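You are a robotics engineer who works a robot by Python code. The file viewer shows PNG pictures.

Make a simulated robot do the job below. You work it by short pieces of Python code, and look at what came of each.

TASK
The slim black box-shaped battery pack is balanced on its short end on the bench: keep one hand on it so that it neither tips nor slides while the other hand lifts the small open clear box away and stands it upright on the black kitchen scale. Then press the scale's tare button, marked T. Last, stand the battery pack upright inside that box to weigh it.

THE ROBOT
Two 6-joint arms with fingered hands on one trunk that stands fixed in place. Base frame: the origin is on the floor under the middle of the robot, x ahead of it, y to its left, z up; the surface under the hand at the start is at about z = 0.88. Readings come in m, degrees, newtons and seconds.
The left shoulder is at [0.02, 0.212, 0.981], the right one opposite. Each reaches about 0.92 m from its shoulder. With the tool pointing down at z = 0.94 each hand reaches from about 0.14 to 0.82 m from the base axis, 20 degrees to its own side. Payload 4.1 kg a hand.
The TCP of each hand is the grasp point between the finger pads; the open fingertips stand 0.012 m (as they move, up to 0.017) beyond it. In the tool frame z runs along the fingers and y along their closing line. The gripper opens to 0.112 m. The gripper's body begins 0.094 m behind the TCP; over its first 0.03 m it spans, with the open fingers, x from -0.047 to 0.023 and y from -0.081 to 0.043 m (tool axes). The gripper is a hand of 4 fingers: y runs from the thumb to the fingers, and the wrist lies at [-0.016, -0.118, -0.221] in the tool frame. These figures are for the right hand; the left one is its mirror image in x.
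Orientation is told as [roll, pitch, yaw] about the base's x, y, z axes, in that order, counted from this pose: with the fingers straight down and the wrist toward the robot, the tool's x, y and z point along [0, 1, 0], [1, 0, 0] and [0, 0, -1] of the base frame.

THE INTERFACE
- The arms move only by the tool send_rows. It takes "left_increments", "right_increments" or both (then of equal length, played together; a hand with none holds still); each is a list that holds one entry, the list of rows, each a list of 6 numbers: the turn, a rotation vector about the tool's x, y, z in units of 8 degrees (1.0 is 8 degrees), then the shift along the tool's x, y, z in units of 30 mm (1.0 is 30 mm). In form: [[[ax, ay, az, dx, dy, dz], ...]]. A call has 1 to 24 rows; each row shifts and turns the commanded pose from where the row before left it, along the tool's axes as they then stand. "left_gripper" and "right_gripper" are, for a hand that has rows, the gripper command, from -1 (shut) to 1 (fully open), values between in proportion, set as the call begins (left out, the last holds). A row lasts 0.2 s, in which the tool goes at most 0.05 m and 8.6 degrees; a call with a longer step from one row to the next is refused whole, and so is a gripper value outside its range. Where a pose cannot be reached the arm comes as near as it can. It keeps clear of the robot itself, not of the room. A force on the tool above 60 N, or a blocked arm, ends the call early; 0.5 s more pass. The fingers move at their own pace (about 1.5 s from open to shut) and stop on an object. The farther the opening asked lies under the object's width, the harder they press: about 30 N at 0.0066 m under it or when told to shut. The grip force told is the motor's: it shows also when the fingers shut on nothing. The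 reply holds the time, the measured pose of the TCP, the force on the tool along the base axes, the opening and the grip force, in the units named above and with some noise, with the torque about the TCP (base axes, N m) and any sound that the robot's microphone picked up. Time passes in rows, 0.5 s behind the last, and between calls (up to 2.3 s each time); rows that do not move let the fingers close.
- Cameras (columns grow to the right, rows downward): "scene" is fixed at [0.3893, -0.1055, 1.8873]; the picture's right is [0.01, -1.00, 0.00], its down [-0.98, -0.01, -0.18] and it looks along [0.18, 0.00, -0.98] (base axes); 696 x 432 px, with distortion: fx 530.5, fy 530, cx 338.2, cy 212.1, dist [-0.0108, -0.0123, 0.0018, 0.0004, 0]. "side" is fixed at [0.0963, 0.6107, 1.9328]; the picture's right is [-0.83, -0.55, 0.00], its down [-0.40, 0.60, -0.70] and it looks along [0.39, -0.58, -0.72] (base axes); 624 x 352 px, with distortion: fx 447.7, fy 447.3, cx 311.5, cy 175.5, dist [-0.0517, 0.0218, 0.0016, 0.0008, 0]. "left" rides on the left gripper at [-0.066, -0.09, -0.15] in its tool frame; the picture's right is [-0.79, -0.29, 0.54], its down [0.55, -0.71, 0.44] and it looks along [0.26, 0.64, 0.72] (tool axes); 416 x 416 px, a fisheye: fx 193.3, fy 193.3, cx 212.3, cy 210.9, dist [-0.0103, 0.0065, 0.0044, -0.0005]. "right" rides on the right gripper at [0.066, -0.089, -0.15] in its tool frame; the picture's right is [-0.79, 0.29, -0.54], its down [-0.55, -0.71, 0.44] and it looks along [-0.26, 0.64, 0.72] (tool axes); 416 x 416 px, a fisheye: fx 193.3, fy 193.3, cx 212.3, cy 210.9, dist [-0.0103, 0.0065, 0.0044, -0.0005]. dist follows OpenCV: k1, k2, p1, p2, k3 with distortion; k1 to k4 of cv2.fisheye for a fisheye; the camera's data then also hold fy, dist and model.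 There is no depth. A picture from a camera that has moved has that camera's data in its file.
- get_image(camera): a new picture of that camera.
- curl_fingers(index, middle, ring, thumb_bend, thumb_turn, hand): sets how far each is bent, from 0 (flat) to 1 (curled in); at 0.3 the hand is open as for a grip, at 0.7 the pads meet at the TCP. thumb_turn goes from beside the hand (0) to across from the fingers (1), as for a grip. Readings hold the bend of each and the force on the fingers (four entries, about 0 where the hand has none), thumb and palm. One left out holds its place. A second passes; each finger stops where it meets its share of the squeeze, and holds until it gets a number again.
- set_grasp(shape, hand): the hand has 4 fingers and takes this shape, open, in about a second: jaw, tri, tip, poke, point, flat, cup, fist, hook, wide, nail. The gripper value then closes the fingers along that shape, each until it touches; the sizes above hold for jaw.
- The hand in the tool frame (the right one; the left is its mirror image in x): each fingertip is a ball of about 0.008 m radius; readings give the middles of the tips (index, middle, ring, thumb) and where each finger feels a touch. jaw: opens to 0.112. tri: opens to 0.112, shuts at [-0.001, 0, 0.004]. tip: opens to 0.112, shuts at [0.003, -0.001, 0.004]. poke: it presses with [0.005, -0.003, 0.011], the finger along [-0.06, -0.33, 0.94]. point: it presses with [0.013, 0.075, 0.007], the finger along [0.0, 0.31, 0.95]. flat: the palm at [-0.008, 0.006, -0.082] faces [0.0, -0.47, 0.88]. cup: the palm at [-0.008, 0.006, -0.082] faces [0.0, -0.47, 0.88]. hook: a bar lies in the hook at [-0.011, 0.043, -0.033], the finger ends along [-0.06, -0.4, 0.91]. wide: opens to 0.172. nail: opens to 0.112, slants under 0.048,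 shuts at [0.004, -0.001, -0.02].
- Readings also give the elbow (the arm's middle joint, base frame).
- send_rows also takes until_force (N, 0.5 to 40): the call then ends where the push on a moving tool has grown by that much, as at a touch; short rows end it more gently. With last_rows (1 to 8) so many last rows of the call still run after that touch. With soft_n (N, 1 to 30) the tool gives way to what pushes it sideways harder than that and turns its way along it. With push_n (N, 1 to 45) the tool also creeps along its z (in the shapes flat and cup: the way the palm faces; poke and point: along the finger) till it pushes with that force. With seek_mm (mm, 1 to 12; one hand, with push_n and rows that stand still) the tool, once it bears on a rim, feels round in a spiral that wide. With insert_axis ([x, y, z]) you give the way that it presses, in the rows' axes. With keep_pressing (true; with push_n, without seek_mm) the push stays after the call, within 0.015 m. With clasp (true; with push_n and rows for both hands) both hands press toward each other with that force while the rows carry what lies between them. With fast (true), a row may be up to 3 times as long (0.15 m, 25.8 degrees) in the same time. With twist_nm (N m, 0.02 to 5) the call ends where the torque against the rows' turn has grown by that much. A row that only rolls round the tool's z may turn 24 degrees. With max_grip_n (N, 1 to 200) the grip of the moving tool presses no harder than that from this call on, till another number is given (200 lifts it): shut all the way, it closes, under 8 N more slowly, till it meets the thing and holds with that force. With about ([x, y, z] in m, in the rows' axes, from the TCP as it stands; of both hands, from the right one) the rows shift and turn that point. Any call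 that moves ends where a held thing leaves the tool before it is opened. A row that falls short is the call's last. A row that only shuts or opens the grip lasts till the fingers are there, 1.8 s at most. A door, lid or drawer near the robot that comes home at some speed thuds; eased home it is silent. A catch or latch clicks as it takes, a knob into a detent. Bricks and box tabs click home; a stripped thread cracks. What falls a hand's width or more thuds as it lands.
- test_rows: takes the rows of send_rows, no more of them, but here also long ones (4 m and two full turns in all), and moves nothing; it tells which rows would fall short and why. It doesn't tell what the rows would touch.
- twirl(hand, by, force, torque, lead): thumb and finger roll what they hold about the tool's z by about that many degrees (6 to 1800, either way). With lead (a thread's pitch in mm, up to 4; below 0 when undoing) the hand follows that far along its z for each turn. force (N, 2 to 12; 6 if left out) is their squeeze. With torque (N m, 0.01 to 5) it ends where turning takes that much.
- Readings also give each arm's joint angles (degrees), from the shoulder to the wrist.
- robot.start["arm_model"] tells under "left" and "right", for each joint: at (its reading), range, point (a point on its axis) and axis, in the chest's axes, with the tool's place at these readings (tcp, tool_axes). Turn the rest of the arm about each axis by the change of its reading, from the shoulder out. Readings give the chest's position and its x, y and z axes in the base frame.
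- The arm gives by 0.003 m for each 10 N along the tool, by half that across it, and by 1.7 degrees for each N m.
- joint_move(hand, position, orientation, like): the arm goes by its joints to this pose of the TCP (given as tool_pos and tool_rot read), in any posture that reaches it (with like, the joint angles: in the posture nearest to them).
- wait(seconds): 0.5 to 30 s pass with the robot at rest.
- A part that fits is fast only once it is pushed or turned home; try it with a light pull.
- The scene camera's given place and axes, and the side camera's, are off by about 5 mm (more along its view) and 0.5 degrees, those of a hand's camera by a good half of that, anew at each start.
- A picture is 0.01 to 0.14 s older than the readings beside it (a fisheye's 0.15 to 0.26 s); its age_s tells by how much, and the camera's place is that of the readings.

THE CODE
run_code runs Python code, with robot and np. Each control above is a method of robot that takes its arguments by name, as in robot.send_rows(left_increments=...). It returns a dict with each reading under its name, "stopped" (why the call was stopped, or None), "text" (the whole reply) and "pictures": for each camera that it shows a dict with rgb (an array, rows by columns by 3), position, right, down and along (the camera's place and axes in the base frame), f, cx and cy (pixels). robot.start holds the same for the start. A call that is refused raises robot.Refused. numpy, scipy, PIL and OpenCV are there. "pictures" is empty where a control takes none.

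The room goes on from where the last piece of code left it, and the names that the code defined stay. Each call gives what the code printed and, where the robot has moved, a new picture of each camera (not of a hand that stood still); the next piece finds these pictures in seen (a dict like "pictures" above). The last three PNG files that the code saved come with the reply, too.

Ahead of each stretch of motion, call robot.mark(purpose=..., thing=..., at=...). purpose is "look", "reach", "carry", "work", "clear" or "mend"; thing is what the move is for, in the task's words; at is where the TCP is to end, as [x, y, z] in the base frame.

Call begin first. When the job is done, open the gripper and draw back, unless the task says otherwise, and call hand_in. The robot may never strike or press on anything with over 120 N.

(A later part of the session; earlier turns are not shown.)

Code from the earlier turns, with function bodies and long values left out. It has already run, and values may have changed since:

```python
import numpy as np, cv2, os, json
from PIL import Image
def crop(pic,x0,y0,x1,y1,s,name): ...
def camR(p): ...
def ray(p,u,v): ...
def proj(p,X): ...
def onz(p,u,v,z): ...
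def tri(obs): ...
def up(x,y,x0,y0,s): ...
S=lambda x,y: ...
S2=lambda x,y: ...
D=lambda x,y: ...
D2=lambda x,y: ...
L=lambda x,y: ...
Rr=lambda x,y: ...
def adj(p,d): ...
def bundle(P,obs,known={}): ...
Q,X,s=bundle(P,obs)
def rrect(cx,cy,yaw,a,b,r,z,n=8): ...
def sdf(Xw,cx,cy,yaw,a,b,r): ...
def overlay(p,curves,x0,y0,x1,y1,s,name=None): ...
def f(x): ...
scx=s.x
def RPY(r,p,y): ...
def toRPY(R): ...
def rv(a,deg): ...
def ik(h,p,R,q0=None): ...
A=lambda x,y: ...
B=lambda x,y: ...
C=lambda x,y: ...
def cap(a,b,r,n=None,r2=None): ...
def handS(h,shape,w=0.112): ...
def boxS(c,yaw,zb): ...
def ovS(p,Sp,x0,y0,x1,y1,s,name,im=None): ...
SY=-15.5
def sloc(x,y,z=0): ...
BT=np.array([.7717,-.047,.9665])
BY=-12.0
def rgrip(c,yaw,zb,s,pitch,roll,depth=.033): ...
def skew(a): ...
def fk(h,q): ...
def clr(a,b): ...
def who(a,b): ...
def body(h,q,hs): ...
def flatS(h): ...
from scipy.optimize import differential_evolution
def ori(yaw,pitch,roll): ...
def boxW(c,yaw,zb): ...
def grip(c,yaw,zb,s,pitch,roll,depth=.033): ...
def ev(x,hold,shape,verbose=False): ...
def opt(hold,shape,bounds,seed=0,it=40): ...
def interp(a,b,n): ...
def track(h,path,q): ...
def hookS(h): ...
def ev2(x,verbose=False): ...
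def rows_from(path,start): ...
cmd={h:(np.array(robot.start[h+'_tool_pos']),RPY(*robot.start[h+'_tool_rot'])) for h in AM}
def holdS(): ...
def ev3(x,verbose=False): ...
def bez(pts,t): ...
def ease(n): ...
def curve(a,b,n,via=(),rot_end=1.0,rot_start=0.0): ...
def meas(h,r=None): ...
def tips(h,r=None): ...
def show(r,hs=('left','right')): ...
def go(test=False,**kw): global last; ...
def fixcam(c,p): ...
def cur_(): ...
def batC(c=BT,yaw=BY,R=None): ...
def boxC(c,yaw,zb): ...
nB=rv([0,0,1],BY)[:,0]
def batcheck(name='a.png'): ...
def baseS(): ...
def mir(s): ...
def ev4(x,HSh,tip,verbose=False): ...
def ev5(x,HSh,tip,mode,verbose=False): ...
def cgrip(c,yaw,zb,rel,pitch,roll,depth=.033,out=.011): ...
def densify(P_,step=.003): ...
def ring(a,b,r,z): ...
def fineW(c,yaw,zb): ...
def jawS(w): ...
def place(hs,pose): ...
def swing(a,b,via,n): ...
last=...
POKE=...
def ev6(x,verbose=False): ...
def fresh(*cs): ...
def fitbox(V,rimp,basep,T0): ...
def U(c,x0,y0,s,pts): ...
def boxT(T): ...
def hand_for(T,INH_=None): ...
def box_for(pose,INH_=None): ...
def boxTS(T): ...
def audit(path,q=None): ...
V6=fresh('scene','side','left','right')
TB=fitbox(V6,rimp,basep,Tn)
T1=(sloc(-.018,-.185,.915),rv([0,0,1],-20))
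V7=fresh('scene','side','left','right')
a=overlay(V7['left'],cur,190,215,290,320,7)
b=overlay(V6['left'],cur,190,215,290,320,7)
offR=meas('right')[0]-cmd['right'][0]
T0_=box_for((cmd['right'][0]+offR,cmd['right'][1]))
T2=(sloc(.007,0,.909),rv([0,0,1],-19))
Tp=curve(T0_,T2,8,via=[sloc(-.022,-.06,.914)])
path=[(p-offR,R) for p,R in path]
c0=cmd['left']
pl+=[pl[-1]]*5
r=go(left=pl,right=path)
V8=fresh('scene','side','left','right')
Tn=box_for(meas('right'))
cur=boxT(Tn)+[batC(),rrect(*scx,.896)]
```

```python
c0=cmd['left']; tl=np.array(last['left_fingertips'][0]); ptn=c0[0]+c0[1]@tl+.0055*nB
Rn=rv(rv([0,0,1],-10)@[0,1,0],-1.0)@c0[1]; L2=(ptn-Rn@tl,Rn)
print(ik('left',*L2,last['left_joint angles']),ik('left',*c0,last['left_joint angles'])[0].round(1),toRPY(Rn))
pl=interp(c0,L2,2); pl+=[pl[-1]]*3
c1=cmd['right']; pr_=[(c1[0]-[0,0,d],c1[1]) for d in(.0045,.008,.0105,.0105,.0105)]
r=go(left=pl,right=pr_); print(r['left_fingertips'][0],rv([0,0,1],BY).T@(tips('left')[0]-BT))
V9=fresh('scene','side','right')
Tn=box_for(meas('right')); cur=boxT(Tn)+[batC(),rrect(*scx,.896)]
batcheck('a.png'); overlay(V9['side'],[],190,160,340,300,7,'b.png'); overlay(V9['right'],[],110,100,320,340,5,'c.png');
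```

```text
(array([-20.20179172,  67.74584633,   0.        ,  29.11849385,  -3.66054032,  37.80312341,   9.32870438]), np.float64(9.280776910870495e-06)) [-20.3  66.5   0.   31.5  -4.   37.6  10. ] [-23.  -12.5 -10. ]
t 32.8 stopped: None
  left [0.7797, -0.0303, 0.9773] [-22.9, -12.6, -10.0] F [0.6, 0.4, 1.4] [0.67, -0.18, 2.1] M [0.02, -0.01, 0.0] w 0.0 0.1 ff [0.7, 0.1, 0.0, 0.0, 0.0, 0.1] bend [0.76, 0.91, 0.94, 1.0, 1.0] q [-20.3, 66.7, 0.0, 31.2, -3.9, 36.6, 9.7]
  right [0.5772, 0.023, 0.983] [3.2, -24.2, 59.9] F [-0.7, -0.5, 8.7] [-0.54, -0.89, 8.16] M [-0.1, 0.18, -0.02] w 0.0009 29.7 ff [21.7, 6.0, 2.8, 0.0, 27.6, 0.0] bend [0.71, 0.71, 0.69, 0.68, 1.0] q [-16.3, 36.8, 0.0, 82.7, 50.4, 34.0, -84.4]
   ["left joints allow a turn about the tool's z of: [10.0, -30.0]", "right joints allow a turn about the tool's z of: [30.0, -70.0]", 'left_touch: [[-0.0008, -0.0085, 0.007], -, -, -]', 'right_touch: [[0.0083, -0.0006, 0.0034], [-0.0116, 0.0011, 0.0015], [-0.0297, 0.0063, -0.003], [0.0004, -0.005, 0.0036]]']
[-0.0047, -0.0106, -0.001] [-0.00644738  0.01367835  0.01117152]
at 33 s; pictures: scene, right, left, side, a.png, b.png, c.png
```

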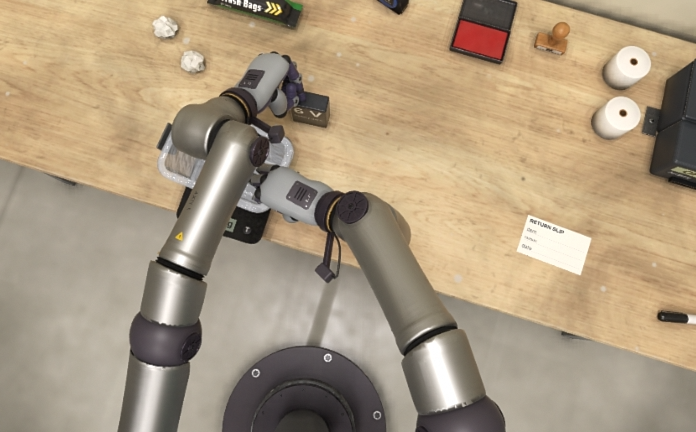

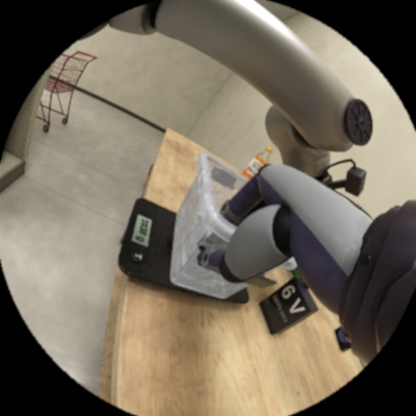

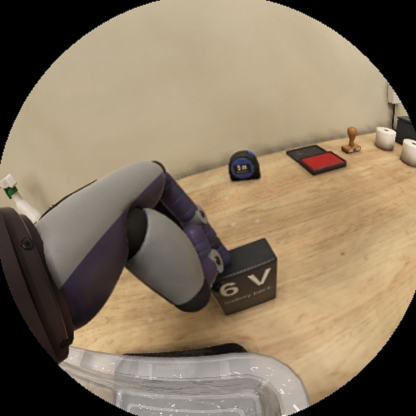

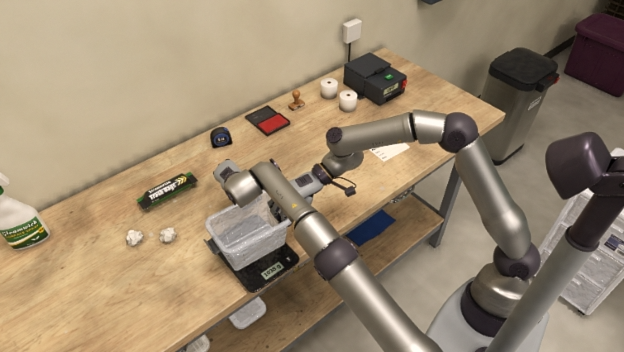

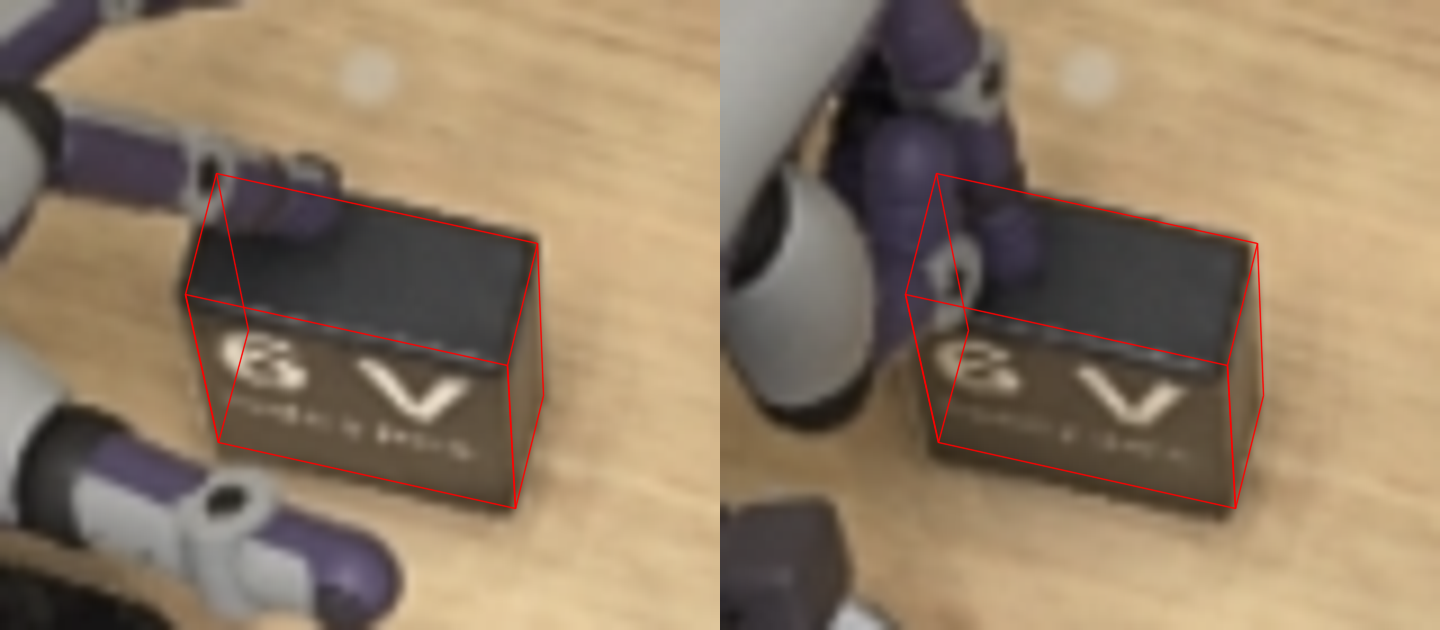

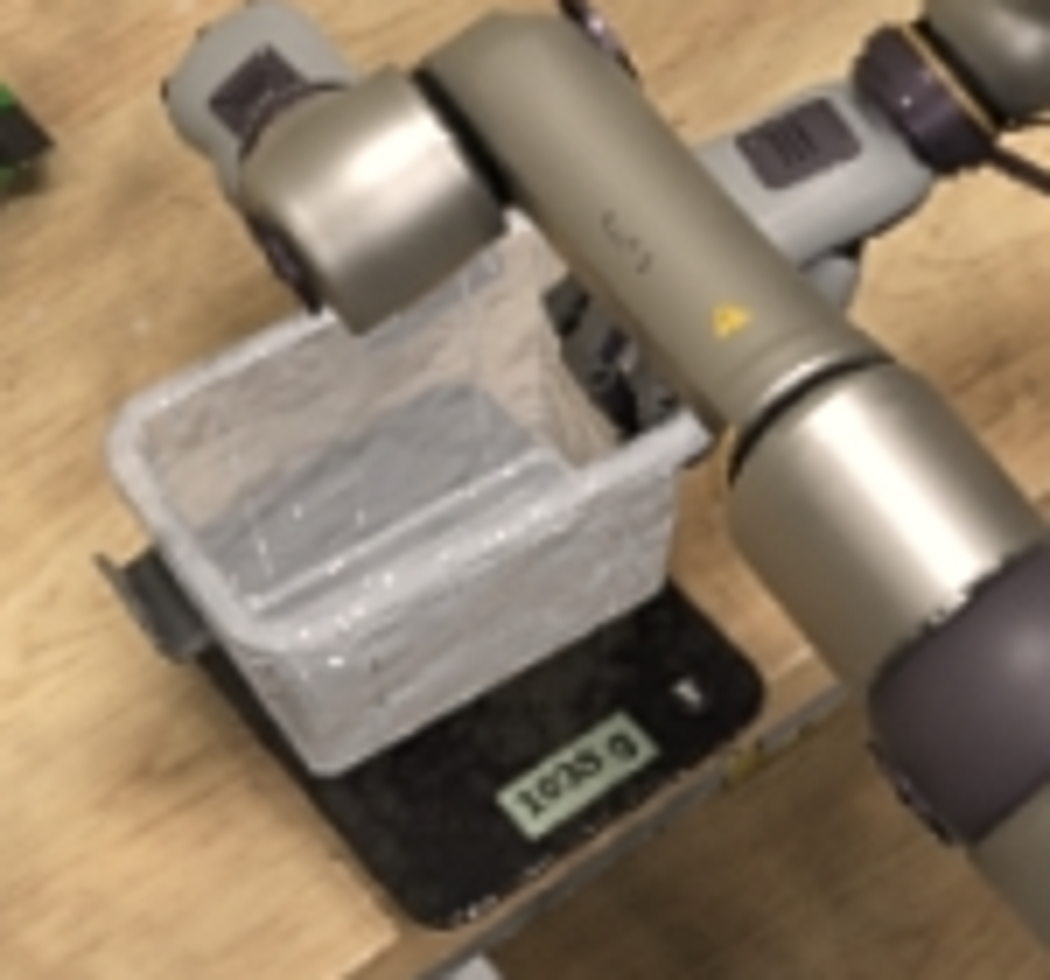

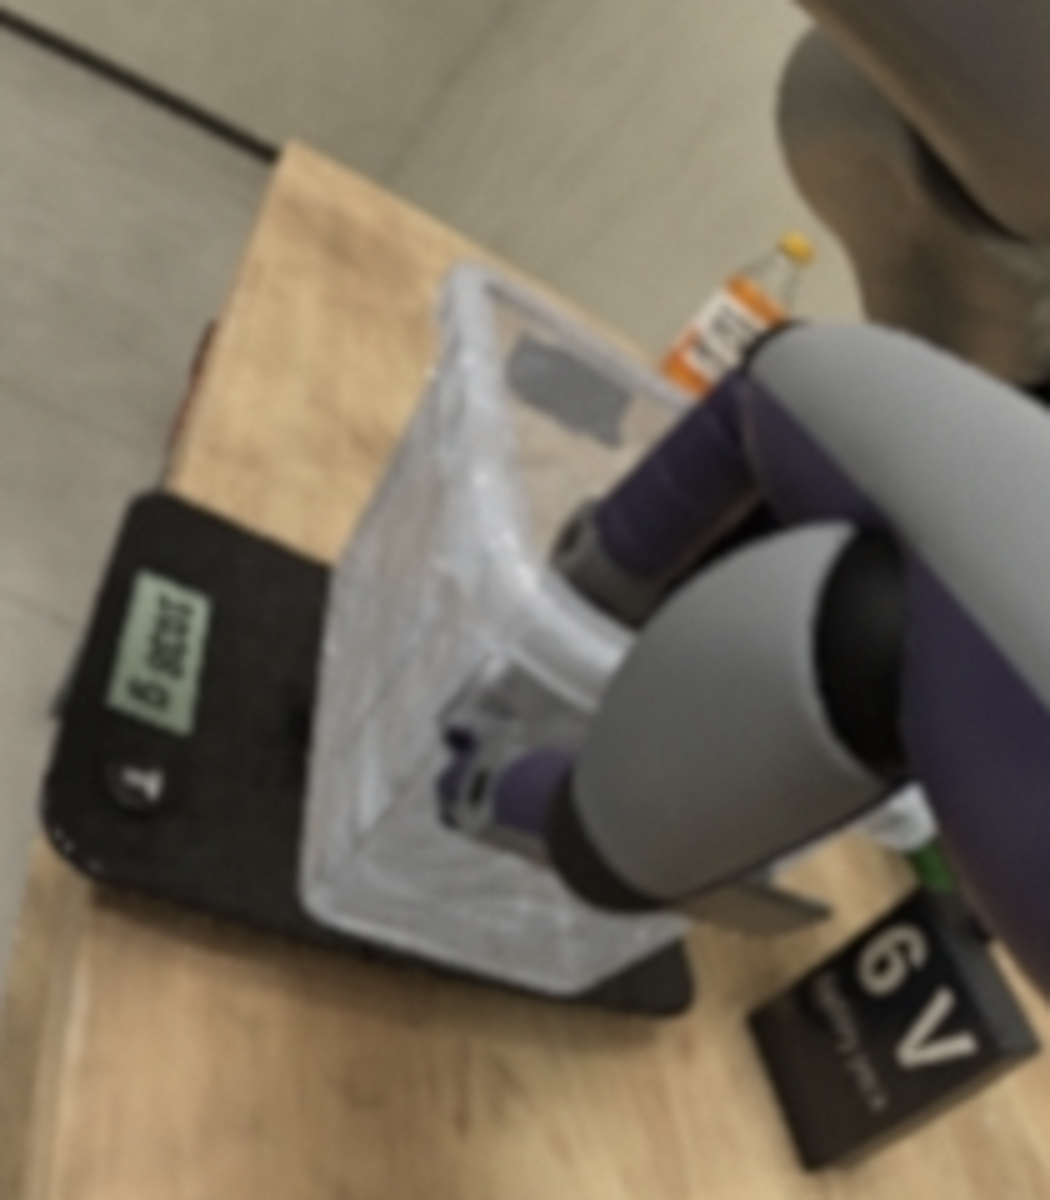

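```python
c0=cmd['left']; pl=[(c0[0]-[0,0,.0012],c0[1])]*5
c1=cmd['right']; pr_=[(c1[0]+[0,0,d],c1[1]) for d in(.003,.005,.005,.005,.005)]
robot.mark(purpose='clear',thing='clear box',at=pr_[-1][0].round(3).tolist())
r=go(left=pl,right=pr_,right_gripper=0.05); print(r['left_fingertips'][0],rv([0,0,1],BY).T@(tips('left')[0]-BT)); print(r['right_fingertips'])
V10=fresh('scene','side','right','left')
batcheck('a.png'); overlay(V10['side'],[],190,160,340,300,7,'b.png'); overlay(V10['right'],[],110,100,320,340,5,'c.png');
```

```text
t 34.4 stopped: None
  left [0.7795, -0.0305, 0.9772] [-23.0, -12.7, -9.9] F [-1.2, 1.8, 3.9] [0.02, 0.83, 3.56] M [-0.02, 0.02, -0.04] w 0.0 0.0 ff [3.9, 0.0, 0.1, 0.1, 0.0, 0.0] bend [0.76, 0.91, 0.94, 1.0, 1.0] q [-20.4, 66.5, 0.0, 31.8, -4.0, 36.2, 9.8]
  right [0.5762, 0.0247, 0.9821] [3.6, -24.0, 59.6] F [0.2, 0.3, 0.1] [0.03, -0.12, 0.27] M [-0.01, 0.01, -0.03] w 0.0562 0.0 ff [0.1, 0.0, 0.1, 0.0, 0.1, 0.0] bend [0.49, 0.49, 0.47, 0.53, 1.0] q [-16.5, 36.9, 0.0, 82.6, 49.9, 34.1, -83.4]
   ["left joints allow a turn about the tool's z of: [10.0, -30.0]", "right joints allow a turn about the tool's z of: [20.0, -70.0]", 'left_touch: [[-0.0006, -0.0083, 0.0073], -, -, -]']
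[-0.0047, -0.0106, -0.001] [-0.00659619  0.01342702  0.01105912]
[[0.0086, 0.0355, 0.0041], [-0.0109, 0.0374, 0.0043], [-0.0324, 0.0412, 0.0003], [-0.0002, -0.0372, 0.0028]]
at 34 s; pictures: scene, right, side, a.png, b.png, c.png
```

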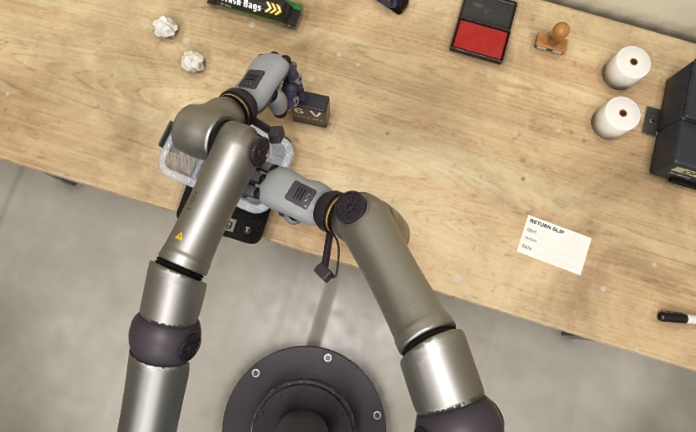

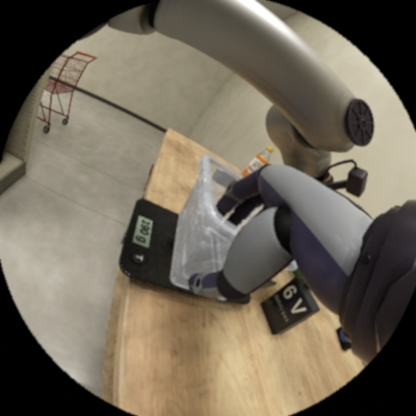

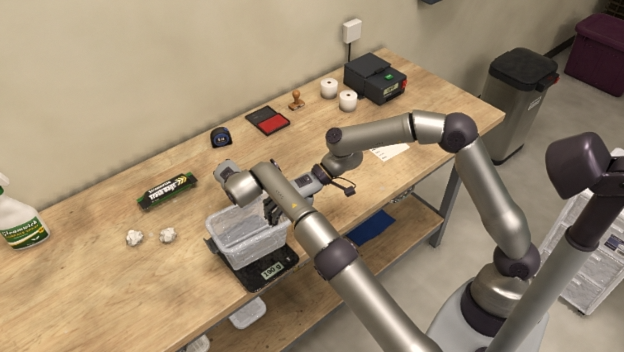

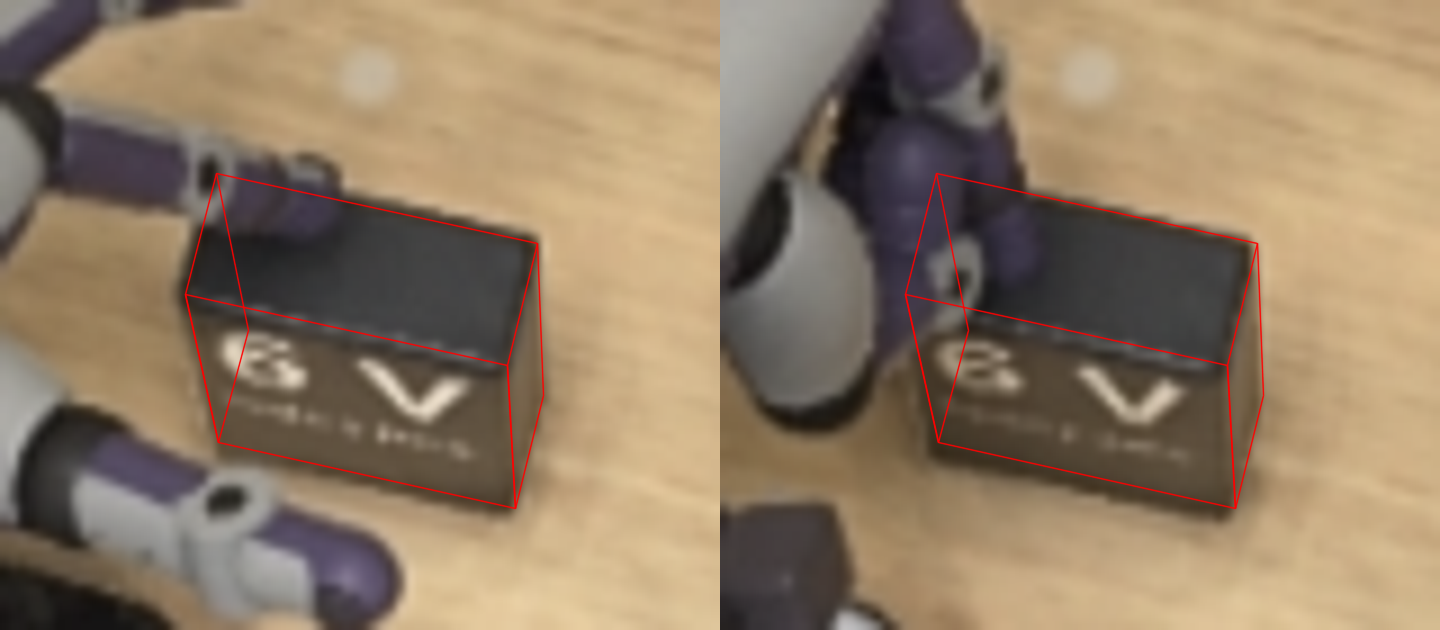

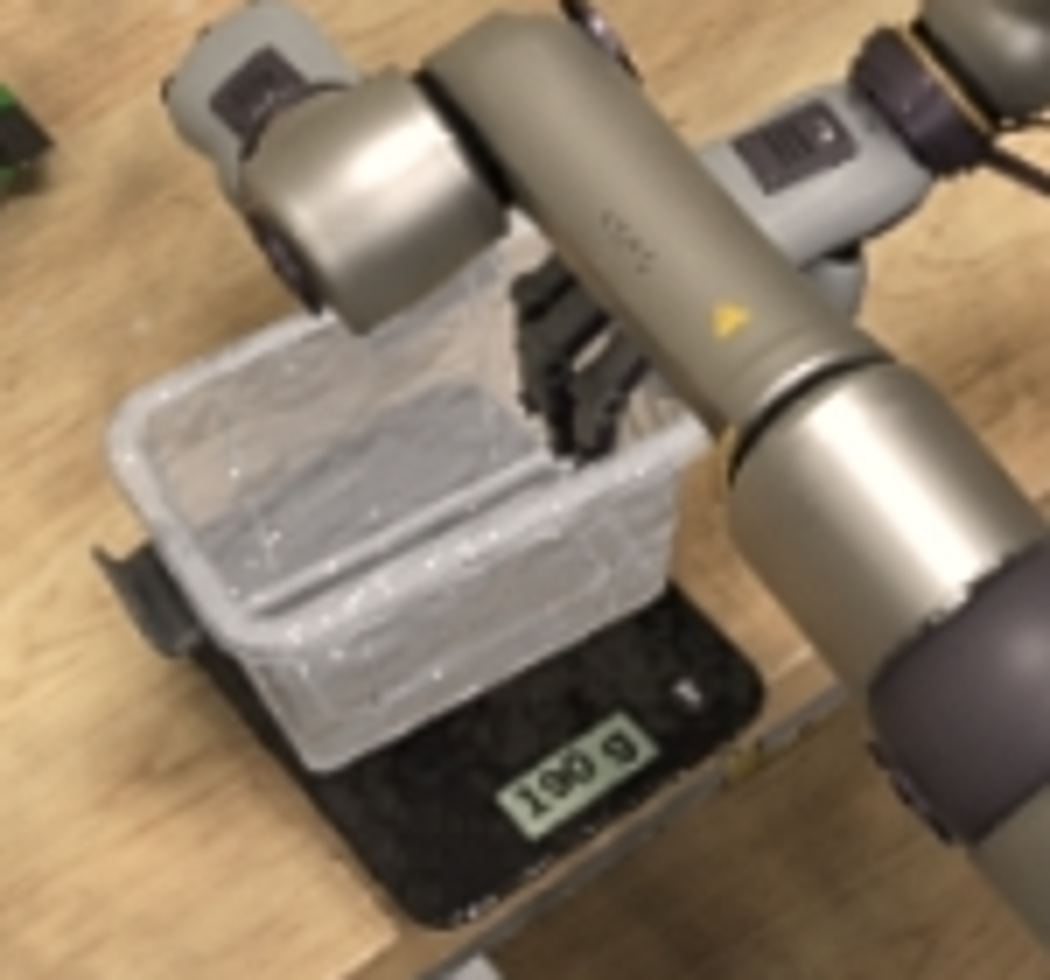

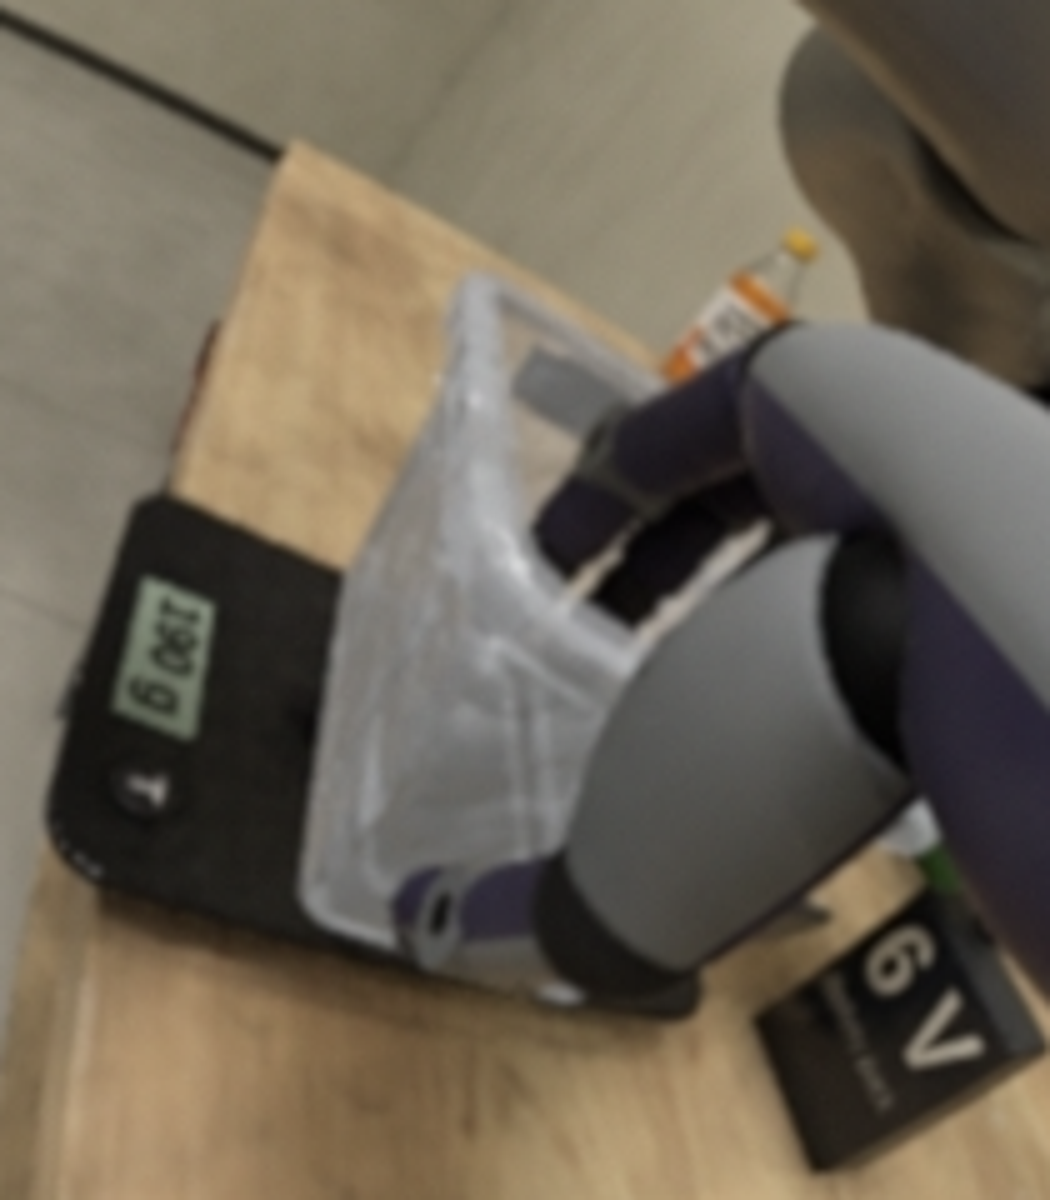

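```python
rimp=U('side',190,160,7,[(125,425),(125,470),(185,560),(245,630),(300,632),(450,557),(600,478),(690,435),(200,378),(320,318)])+U('right',110,100,5,[(480,290),(570,345),(650,395),(500,470),(520,570),(590,635)])
basep=U('side',190,160,7,[(325,772),(490,692),(660,595)])+U('right',110,100,5,[(345,590),(318,750),(303,895),(370,945)])
crop(V10['scene'],150,120,310,250,7,'a.png')
TS=fitbox(V10,rimp,basep,(sloc(.01,0,.896),rv([0,0,1],-20)))
print(rv([0,0,1],SY).T@(TS[0]-sloc(0,0)))
overlay(V10['scene'],boxT(TS)+[rrect(*scx,.896),X['T'][None]],150,120,310,250,7,'b.png')
overlay(V10['left'],boxT(TS)+[rrect(*scx,.896),batC()],30,220,340,416,4,'c.png')
print(tri([(V10['right'],)+up(145,790,110,100,5),(V10['side'],)+up(688,692,190,160,7),(Q['scene'],)+up(463,779,170,100,6),(Q['left'],)+up(416,882,190,60,5)]))
```

```text
box [0.6455 0.0878 0.9001] [ -1.2   0.1 -22.7] rms 0.47 low 0.8983 high 1.0192
[ 0.01145411 -0.00591441  0.90008688]
(array([0.5385, 0.0687, 0.8998]), [[-1.0, 0.5], [0.3, -0.0], [-0.3, -0.1], [-0.6, -0.5]])
at 34 s; pictures: a.png, b.png, c.png
```

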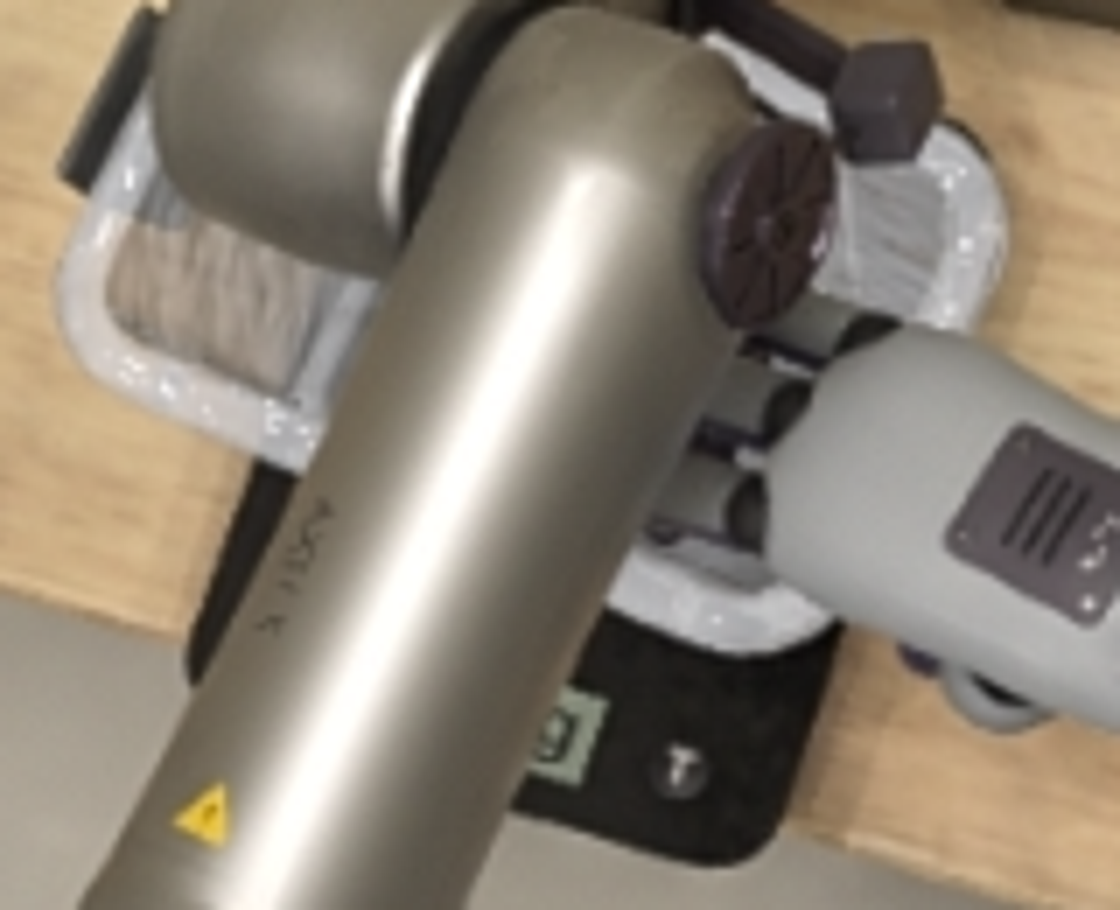

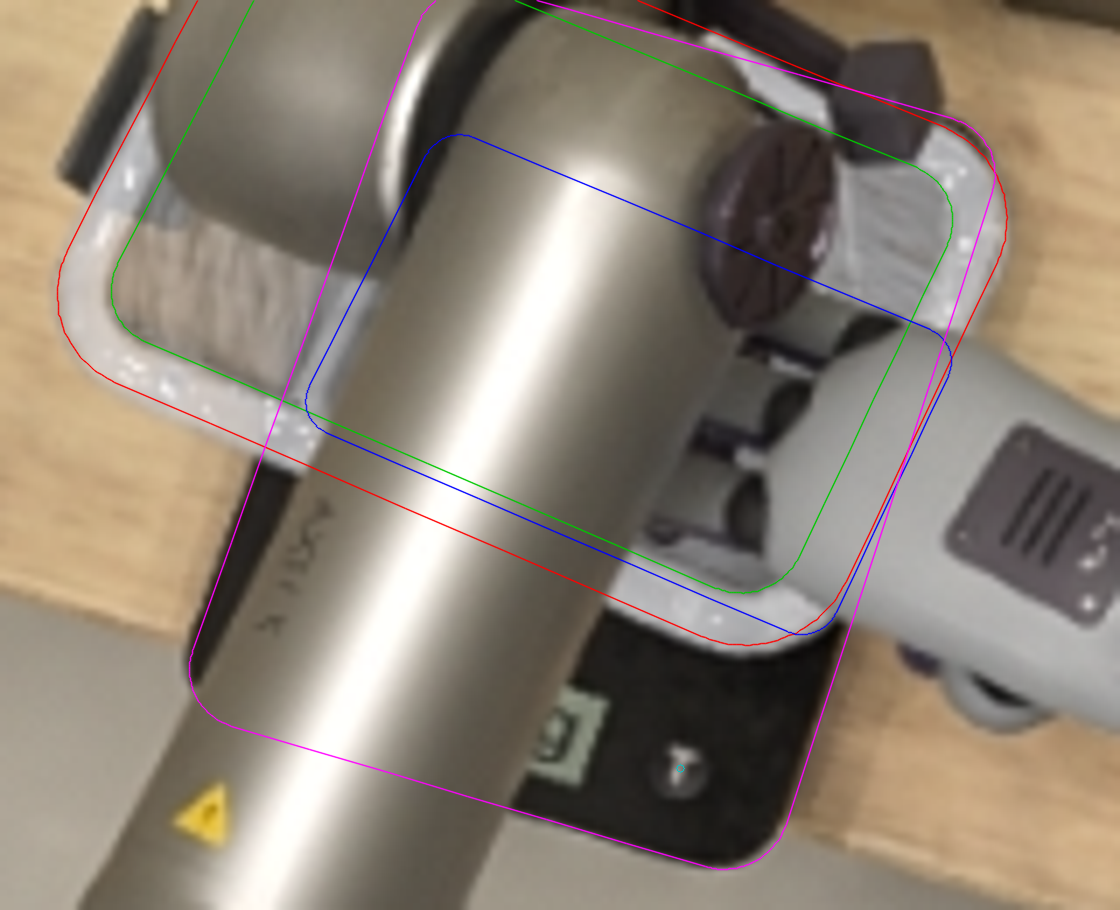

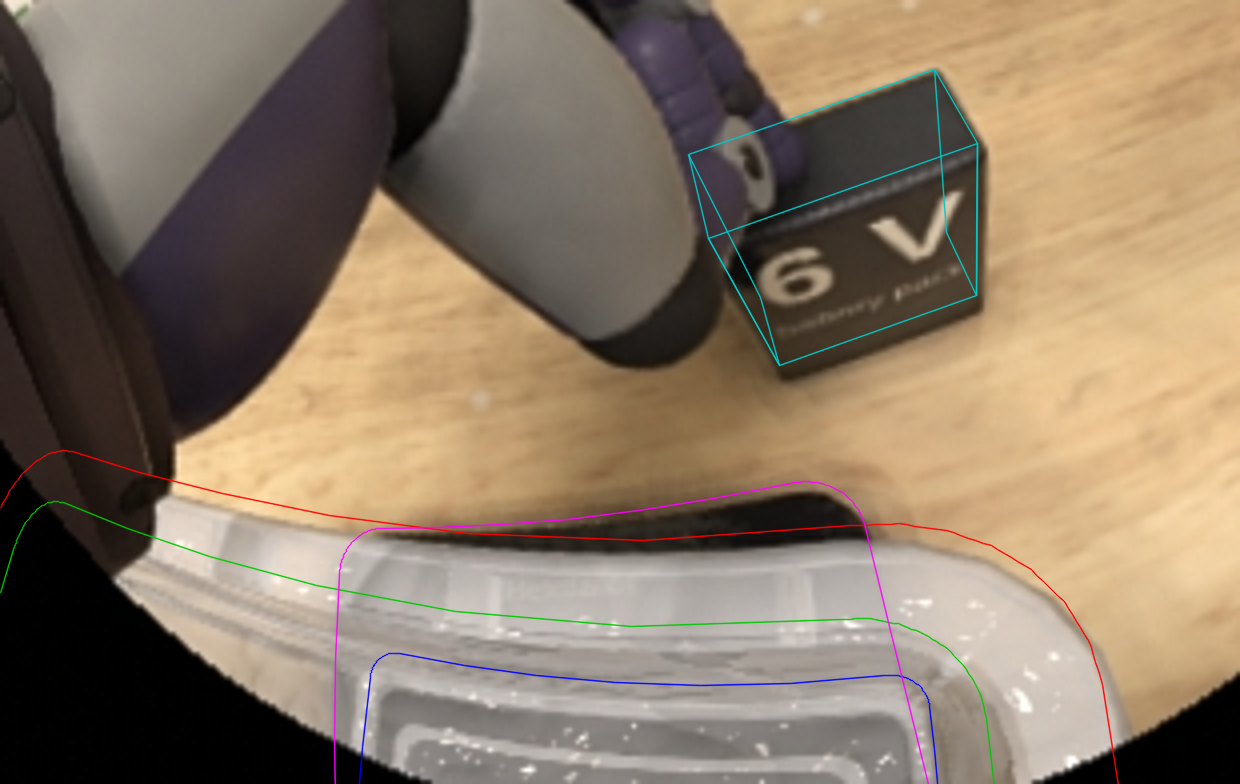

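```python
BXS=(np.array([.644,.088]),-22.5,.899); FS=fineW(*BXS)
ql=last['left_joint angles']; LB=body('left',ql,POKE); J56=jawS(.056)
offR=meas('right')[0]-cmd['right'][0]; a0=(cmd['right'][0]+offR,cmd['right'][1]); print(offR,who(place(J56,a0),FS),who(body('right',last['right_joint angles'],J56),LB))
def outpath(x,n=6):
    b=(a0[0]+x[:3],RPY(3+x[4],-24-x[3],60+x[5])); return interp(a0,b,n)
def evo(x,verbose=False):
    path=outpath(x); q=last['right_joint angles']; o=[]
    for pose in path:
        q,e=ik('right',*pose,q); o.append([clr(place(J56,pose),FS),clr(body('right',q,J56),LB)])
    o=np.array(o); tipsz=(np.array(last['right_fingertips'])[:3]@path[-1][1].T+path[-1][0])[:,2].min()
    if verbose: print(x.round(3),o.round(3).T,tipsz)
    return -min(o[:,0].min()+.004,o[:,1].min())+max(0,1.038-tipsz)+1e-4*np.abs(x[3:]).sum()
r_=differential_evolution(evo,[(-.04,.03),(-.04,.02),(.01,.06),(0,25),(-10,10),(-15,10)],popsize=5,maxiter=25,seed=0,polish=False,tol=0); evo(r_.x,True); xo=r_.x
```

```text
[ 0.00188223 -0.00125391 -0.00112321] (np.float64(0.002), array([0.58 , 0.049, 1.018, 0.009]), array([0.568, 0.054, 1.016, 0.001])) (np.float64(0.031), array([ 0.603, -0.003,  1.073,  0.019]), array([ 0.651, -0.007,  1.124,  0.021]))
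[ 0.001 -0.04   0.045  0.008  0.106 -1.441] [[0.006 0.006 0.006 0.007 0.009 0.013]
 [0.025 0.021 0.019 0.018 0.017 0.015]] 1.0383230703301485
at 34 s; pictures: none, as the robot has not moved
```

```python
RbS=rv([0,0,1],BXS[1]); J27=jawS(.027); J42=jawS(.042)
for p_,r_ in((0,20),):
  for rel in(-25,-30,-35,-40,-50,-60):
    best=[]
    for dx in np.arange(-.012,.0121,.003):
        pose=(np.r_[BXS[0],.974]+RbS@[dx,-.005,0],ori(BXS[1]+rel,p_,r_))
        c27=min(clr(place(J27,(pose[0]+[0,0,h],pose[1])),FS) for h in(0,.015)); c42=min(clr(place(J42,(pose[0]+[0,0,h],pose[1])),FS) for h in(0,.015,.03))
        best.append((c42,c27,dx))
    b=max(best); pose=(np.r_[BXS[0],.974]+RbS@[b[2],-.005,0],ori(BXS[1]+rel,p_,r_)); q,e=ik('right',*pose,[-35,50,0,70,-70,45,110]); q2,e2=ik('right',pose[0]+[0,0,.135],pose[1],q)
    print(rel,np.round(b,3),q.round(),q2.round(),round(e2,4))
TT=np.array([.5385,.0687,.8998]); tipP=np.array([-.0054,-.0005,.0028])
for pit in(22,26,30,34):
    R=ori(-20,pit,0); p=TT+[0,0,.009]-R@tipP
    print(pit,[float(clr(place(POKE,(p+[0,0,h],R)),FS).round(3)) for h in(0,.02,.04)],ik('left',p,R,[-20,20,0,110,0,10,0])[0].round())
```

```text
-25 [0.001 0.001 0.003] [-40.  55.   0.  74. -64.  60. 126.] [-44.  60.   0.  38. -53.  80. 100.] 0.0
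-30 [0.004 0.004 0.006] [-41.  58.   0.  70. -62.  65. 128.] [-45.  70.   0.  16. -53.  91.  95.] 0.0043
-35 [0.005 0.008 0.009] [-41.  61.   0.  64. -60.  70. 129.] [-45.  71.   0.  16. -54.  93.  99.] 0.0152
-40 [0.007 0.009 0.009] [-42.  63.   0.  58. -59.  75. 130.] [-45.  63.   0.  34. -55.  89. 112.] 0.021
-50 [0.009 0.01  0.006] [-43.  71.   0.  42. -56.  87. 131.] [-46.  72.   0.  18. -55. 102. 114.] 0.048
-60 [0.011 0.015 0.009] [-43.  83.   0.  16. -55. 101. 127.] [-46.  74.   0.  16. -54. 110. 122.] 0.0758
22 [0.008, 0.003, -0.002] [-23.  28.   0. 123.  29. -27. -40.]
26 [0.014, 0.008, 0.002] [-23.  29.   0. 128.  20. -36. -32.]
30 [0.019, 0.012, 0.005] [-22.  30.   0. 131.  15. -44. -27.]
34 [0.021, 0.017, 0.008] [-22.  32.   0. 135.  11. -52. -24.]
at 34 s; pictures: none, as the robot has not moved
```

```python
FSs=FS[FS[:,2]>.95][::2]
SCP=np.array([[*sloc(x,y,.895),.005] for x in np.linspace(-.104,.1,35) for y in np.linspace(-.08,.08,28)])
res=[]
Lh=(np.array([.66,.03,1.075]),ori(-15,15,-15)); qh,e=ik('left',*Lh,ql); print(qh.round(),e)
for yaw in range(-80,41,10):
  for pit in range(5,41,5):
    for rol in range(-30,41,10):
        R=ori(yaw,pit,rol); p=TT+[0,0,.009]-R@tipP
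        tilt=np.degrees(np.arccos(-(R@np.array([.04,-.34,.94]))[2]))
        if tilt>30: continue
        H=place(POKE,(p,R)); c=min(clr(place(POKE,(p+[0,0,h],R)),FSs) for h in(0,.012))
        if c<.016: continue
        far=np.linalg.norm(H[:,:3]-TT,axis=1)>.03; cs=clr(H[far],SCP)
        qs,es=track('left',interp(Lh,(p,R),10),qh)
        res.append((yaw,pit,rol,tilt,c,cs,np.abs(qs[:,5]).min(),es.max(),*qs[-1][3:]))
res=np.array(res); res=res[res[:,7]<1e-3]; print(res[np.argsort(-res[:,6])][:14].round(3))
for r_ in(20,25,30):
  for rel in(-35,-42,-50):
    best=[]
    for dx in np.arange(0,.0151,.003):
        pose=(np.r_[BXS[0],.974]+RbS@[dx,-.012,0],ori(BXS[1]+rel,0,r_))
        best.append((min(clr(place(J42,(pose[0]+[0,0,h],pose[1])),FSs) for h in(0,.015,.03)),dx))
    b=max(best); pose=(np.r_[BXS[0],.974]+RbS@[b[1],-.012,0],ori(BXS[1]+rel,0,r_)); q,e=ik('right',*pose,[-35,50,0,70,-70,45,110]); o=[]
    for h in(.05,.09,.128):
        q2,e2=ik('right',pose[0]+[0,0,h],pose[1],q); o.append((int(q2[3]),round(float(e2),3)))
    print(r_,rel,np.round(b,3),q.round(),o)
```

```text
[-24.  34.   0.  81. -20.  21.  19.] 2.489913719885579e-06
[[  40.      20.     -10.       6.925    0.018    0.021   11.64     0.     130.147 -104.047   66.124  160.992]
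 [  40.       5.     -20.      22.6      0.021    0.021   11.042    0.     131.532 -109.276   47.117  164.627]
 [  40.      35.       0.      15.199    0.016    0.014   11.037    0.     125.991  -98.611   84.544  159.364]
 [  30.      20.     -10.       6.925    0.017    0.021   10.936    0.     134.472 -117.841   61.308  160.69 ]
 [  40.      25.     -10.       8.517    0.021    0.019   10.795    0.     131.576 -106.775   71.729  164.686]
 [  40.      10.     -20.      19.541    0.023    0.02    10.589    0.     133.42  -113.635   52.864  168.849]
 [  20.      30.       0.      10.243    0.017    0.017   10.56     0.     136.966 -124.468   72.684  157.093]
 [  30.      25.     -10.       8.517    0.021    0.02    10.541    0.     136.333 -121.197   67.835  164.662]
 [   0.      35.      20.      24.855    0.017    0.012   10.465    0.     138.626 -132.017   81.461  144.362]
 [  40.      40.       0.      20.177    0.02     0.011   10.465    0.     126.665 -100.171   89.828  162.708]
 [  10.      40.      20.      27.783    0.019    0.008   10.36     0.     134.809 -119.027   89.784  149.134]
 [  30.      35.       0.      15.199    0.02     0.014   10.189    0.     133.274 -112.072   82.003  160.883]
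 [  10.      35.      10.      18.625    0.018    0.014   10.14     0.     138.376 -129.135   79.74   152.107]
 [  40.      30.     -10.      12.12     0.024    0.017   10.022    0.     132.742 -108.889   77.543  167.965]]
20 -35 [0.003 0.009] [-41.  59.   0.  67. -61.  69. 130.] [(57, 0.0), (45, 0.0), (18, 0.007)]
20 -42 [0.003 0.009] [-42.  63.   0.  59. -59.  76. 132.] [(47, 0.0), (20, 0.002), (11, 0.014)]
20 -50 [0.003 0.012] [-42.  70.   0.  45. -56.  85. 132.] [(20, 0.007), (20, 0.024), (20, 0.041)]
25 -35 [-0.001  0.012] [-40.  56.   0.  75. -66.  63. 139.] [(67, 0.0), (58, 0.0), (45, 0.0)]
25 -42 [0.    0.009] [-42.  59.   0.  69. -63.  70. 142.] [(60, 0.0), (49, 0.0), (27, 0.0)]
25 -50 [0.001 0.012] [-42.  65.   0.  58. -60.  78. 142.] [(46, 0.0), (15, 0.002), (34, 0.017)]
30 -35 [-0.005  0.006] [-40.  53.   0.  84. -73.  59. 150.] [(77, 0.0), (70, 0.0), (61, 0.0)]
30 -42 [-0.004  0.003] [-42.  56.   0.  79. -69.  65. 152.] [(71, 0.0), (63, 0.0), (53, 0.0)]
30 -50 [-0.001  0.012] [-42.  61.   0.  68. -65.  73. 152.] [(59, 0.0), (49, 0.0), (27, 0.0)]
at 34 s; pictures: none, as the robot has not moved
```

```python
from scipy.interpolate import PchipInterpolator
for r_ in(18,21):
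  for rel in(-38,-44,-50):
    best=[]
    for dx in np.arange(0.003,.0151,.003):
      for dy in(0,.006,.012):
        pose=(np.r_[BXS[0],.974]+RbS@[dx,dy,0],ori(BXS[1]+rel,0,r_))
        best.append((min(clr(place(J42,(pose[0]+[0,0,h],pose[1])),FSs) for h in(0,.015,.03)),dx,dy))
    b=max(best); pose=(np.r_[BXS[0],.974]+RbS@[b[1],b[2],0],ori(BXS[1]+rel,0,r_)); q,e=ik('right',*pose,[-35,50,0,70,-70,45,110]); o=[]
    for h in(.05,.09,.128):
        q2,e2=ik('right',pose[0]+[0,0,h],pose[1],q); o.append((int(q2[3]),round(float(e2),3)))
    print(r_,rel,np.round(b,3),q.round(),o)
for yaw,pit,rol in((-10,28,0),(0,28,-5),(-5,30,-5),(5,26,-8)):
    R=ori(yaw,pit,rol); p=TT+[0,0,.009]-R@tipP
    print(yaw,pit,rol,[float(clr(place(POKE,(p+[0,0,h],R)),FSs).round(3)) for h in(0,.012,.025)],ik('left',p,R,[-22,30,0,130,15,-40,-25])[0].round())
```

```text
18 -38 [0.007 0.006 0.012] [-43.  69.   0.  47. -56.  79. 123.] [(23, 0.003), (23, 0.018), (23, 0.033)]
18 -44 [0.009 0.006 0.006] [-43.  73.   0.  39. -55.  85. 124.] [(14, 0.011), (14, 0.028), (14, 0.046)]
18 -50 [0.011 0.006 0.   ] [-43.  81.   0.  19. -55.  95. 119.] [(18, 0.022), (18, 0.039), (18, 0.057)]
21 -38 [0.006 0.009 0.   ] [-42.  62.   0.  61. -60.  72. 131.] [(49, 0.0), (29, 0.0), (12, 0.016)]
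21 -44 [0.007 0.009 0.012] [-43.  70.   0.  44. -57.  81. 129.] [(20, 0.008), (20, 0.024), (20, 0.041)]
21 -50 [0.009 0.006 0.   ] [-43.  72.   0.  41. -56.  86. 132.] [(17, 0.01), (17, 0.026), (17, 0.044)]
-10 28 0 [0.019, 0.015, 0.011] [-27.  31.   0. 127.  35. -45. -36.]
0 28 -5 [0.023, 0.02, 0.016] [-29.  33.   0. 126.  43. -48. -33.]
-5 30 -5 [0.023, 0.021, 0.016] [-27.  32.   0. 129.  32. -49. -28.]
5 26 -8 [0.022, 0.02, 0.017] [-29.  33.   0. 124.  48. -47. -33.]
at 34 s; pictures: none, as the robot has not moved
```

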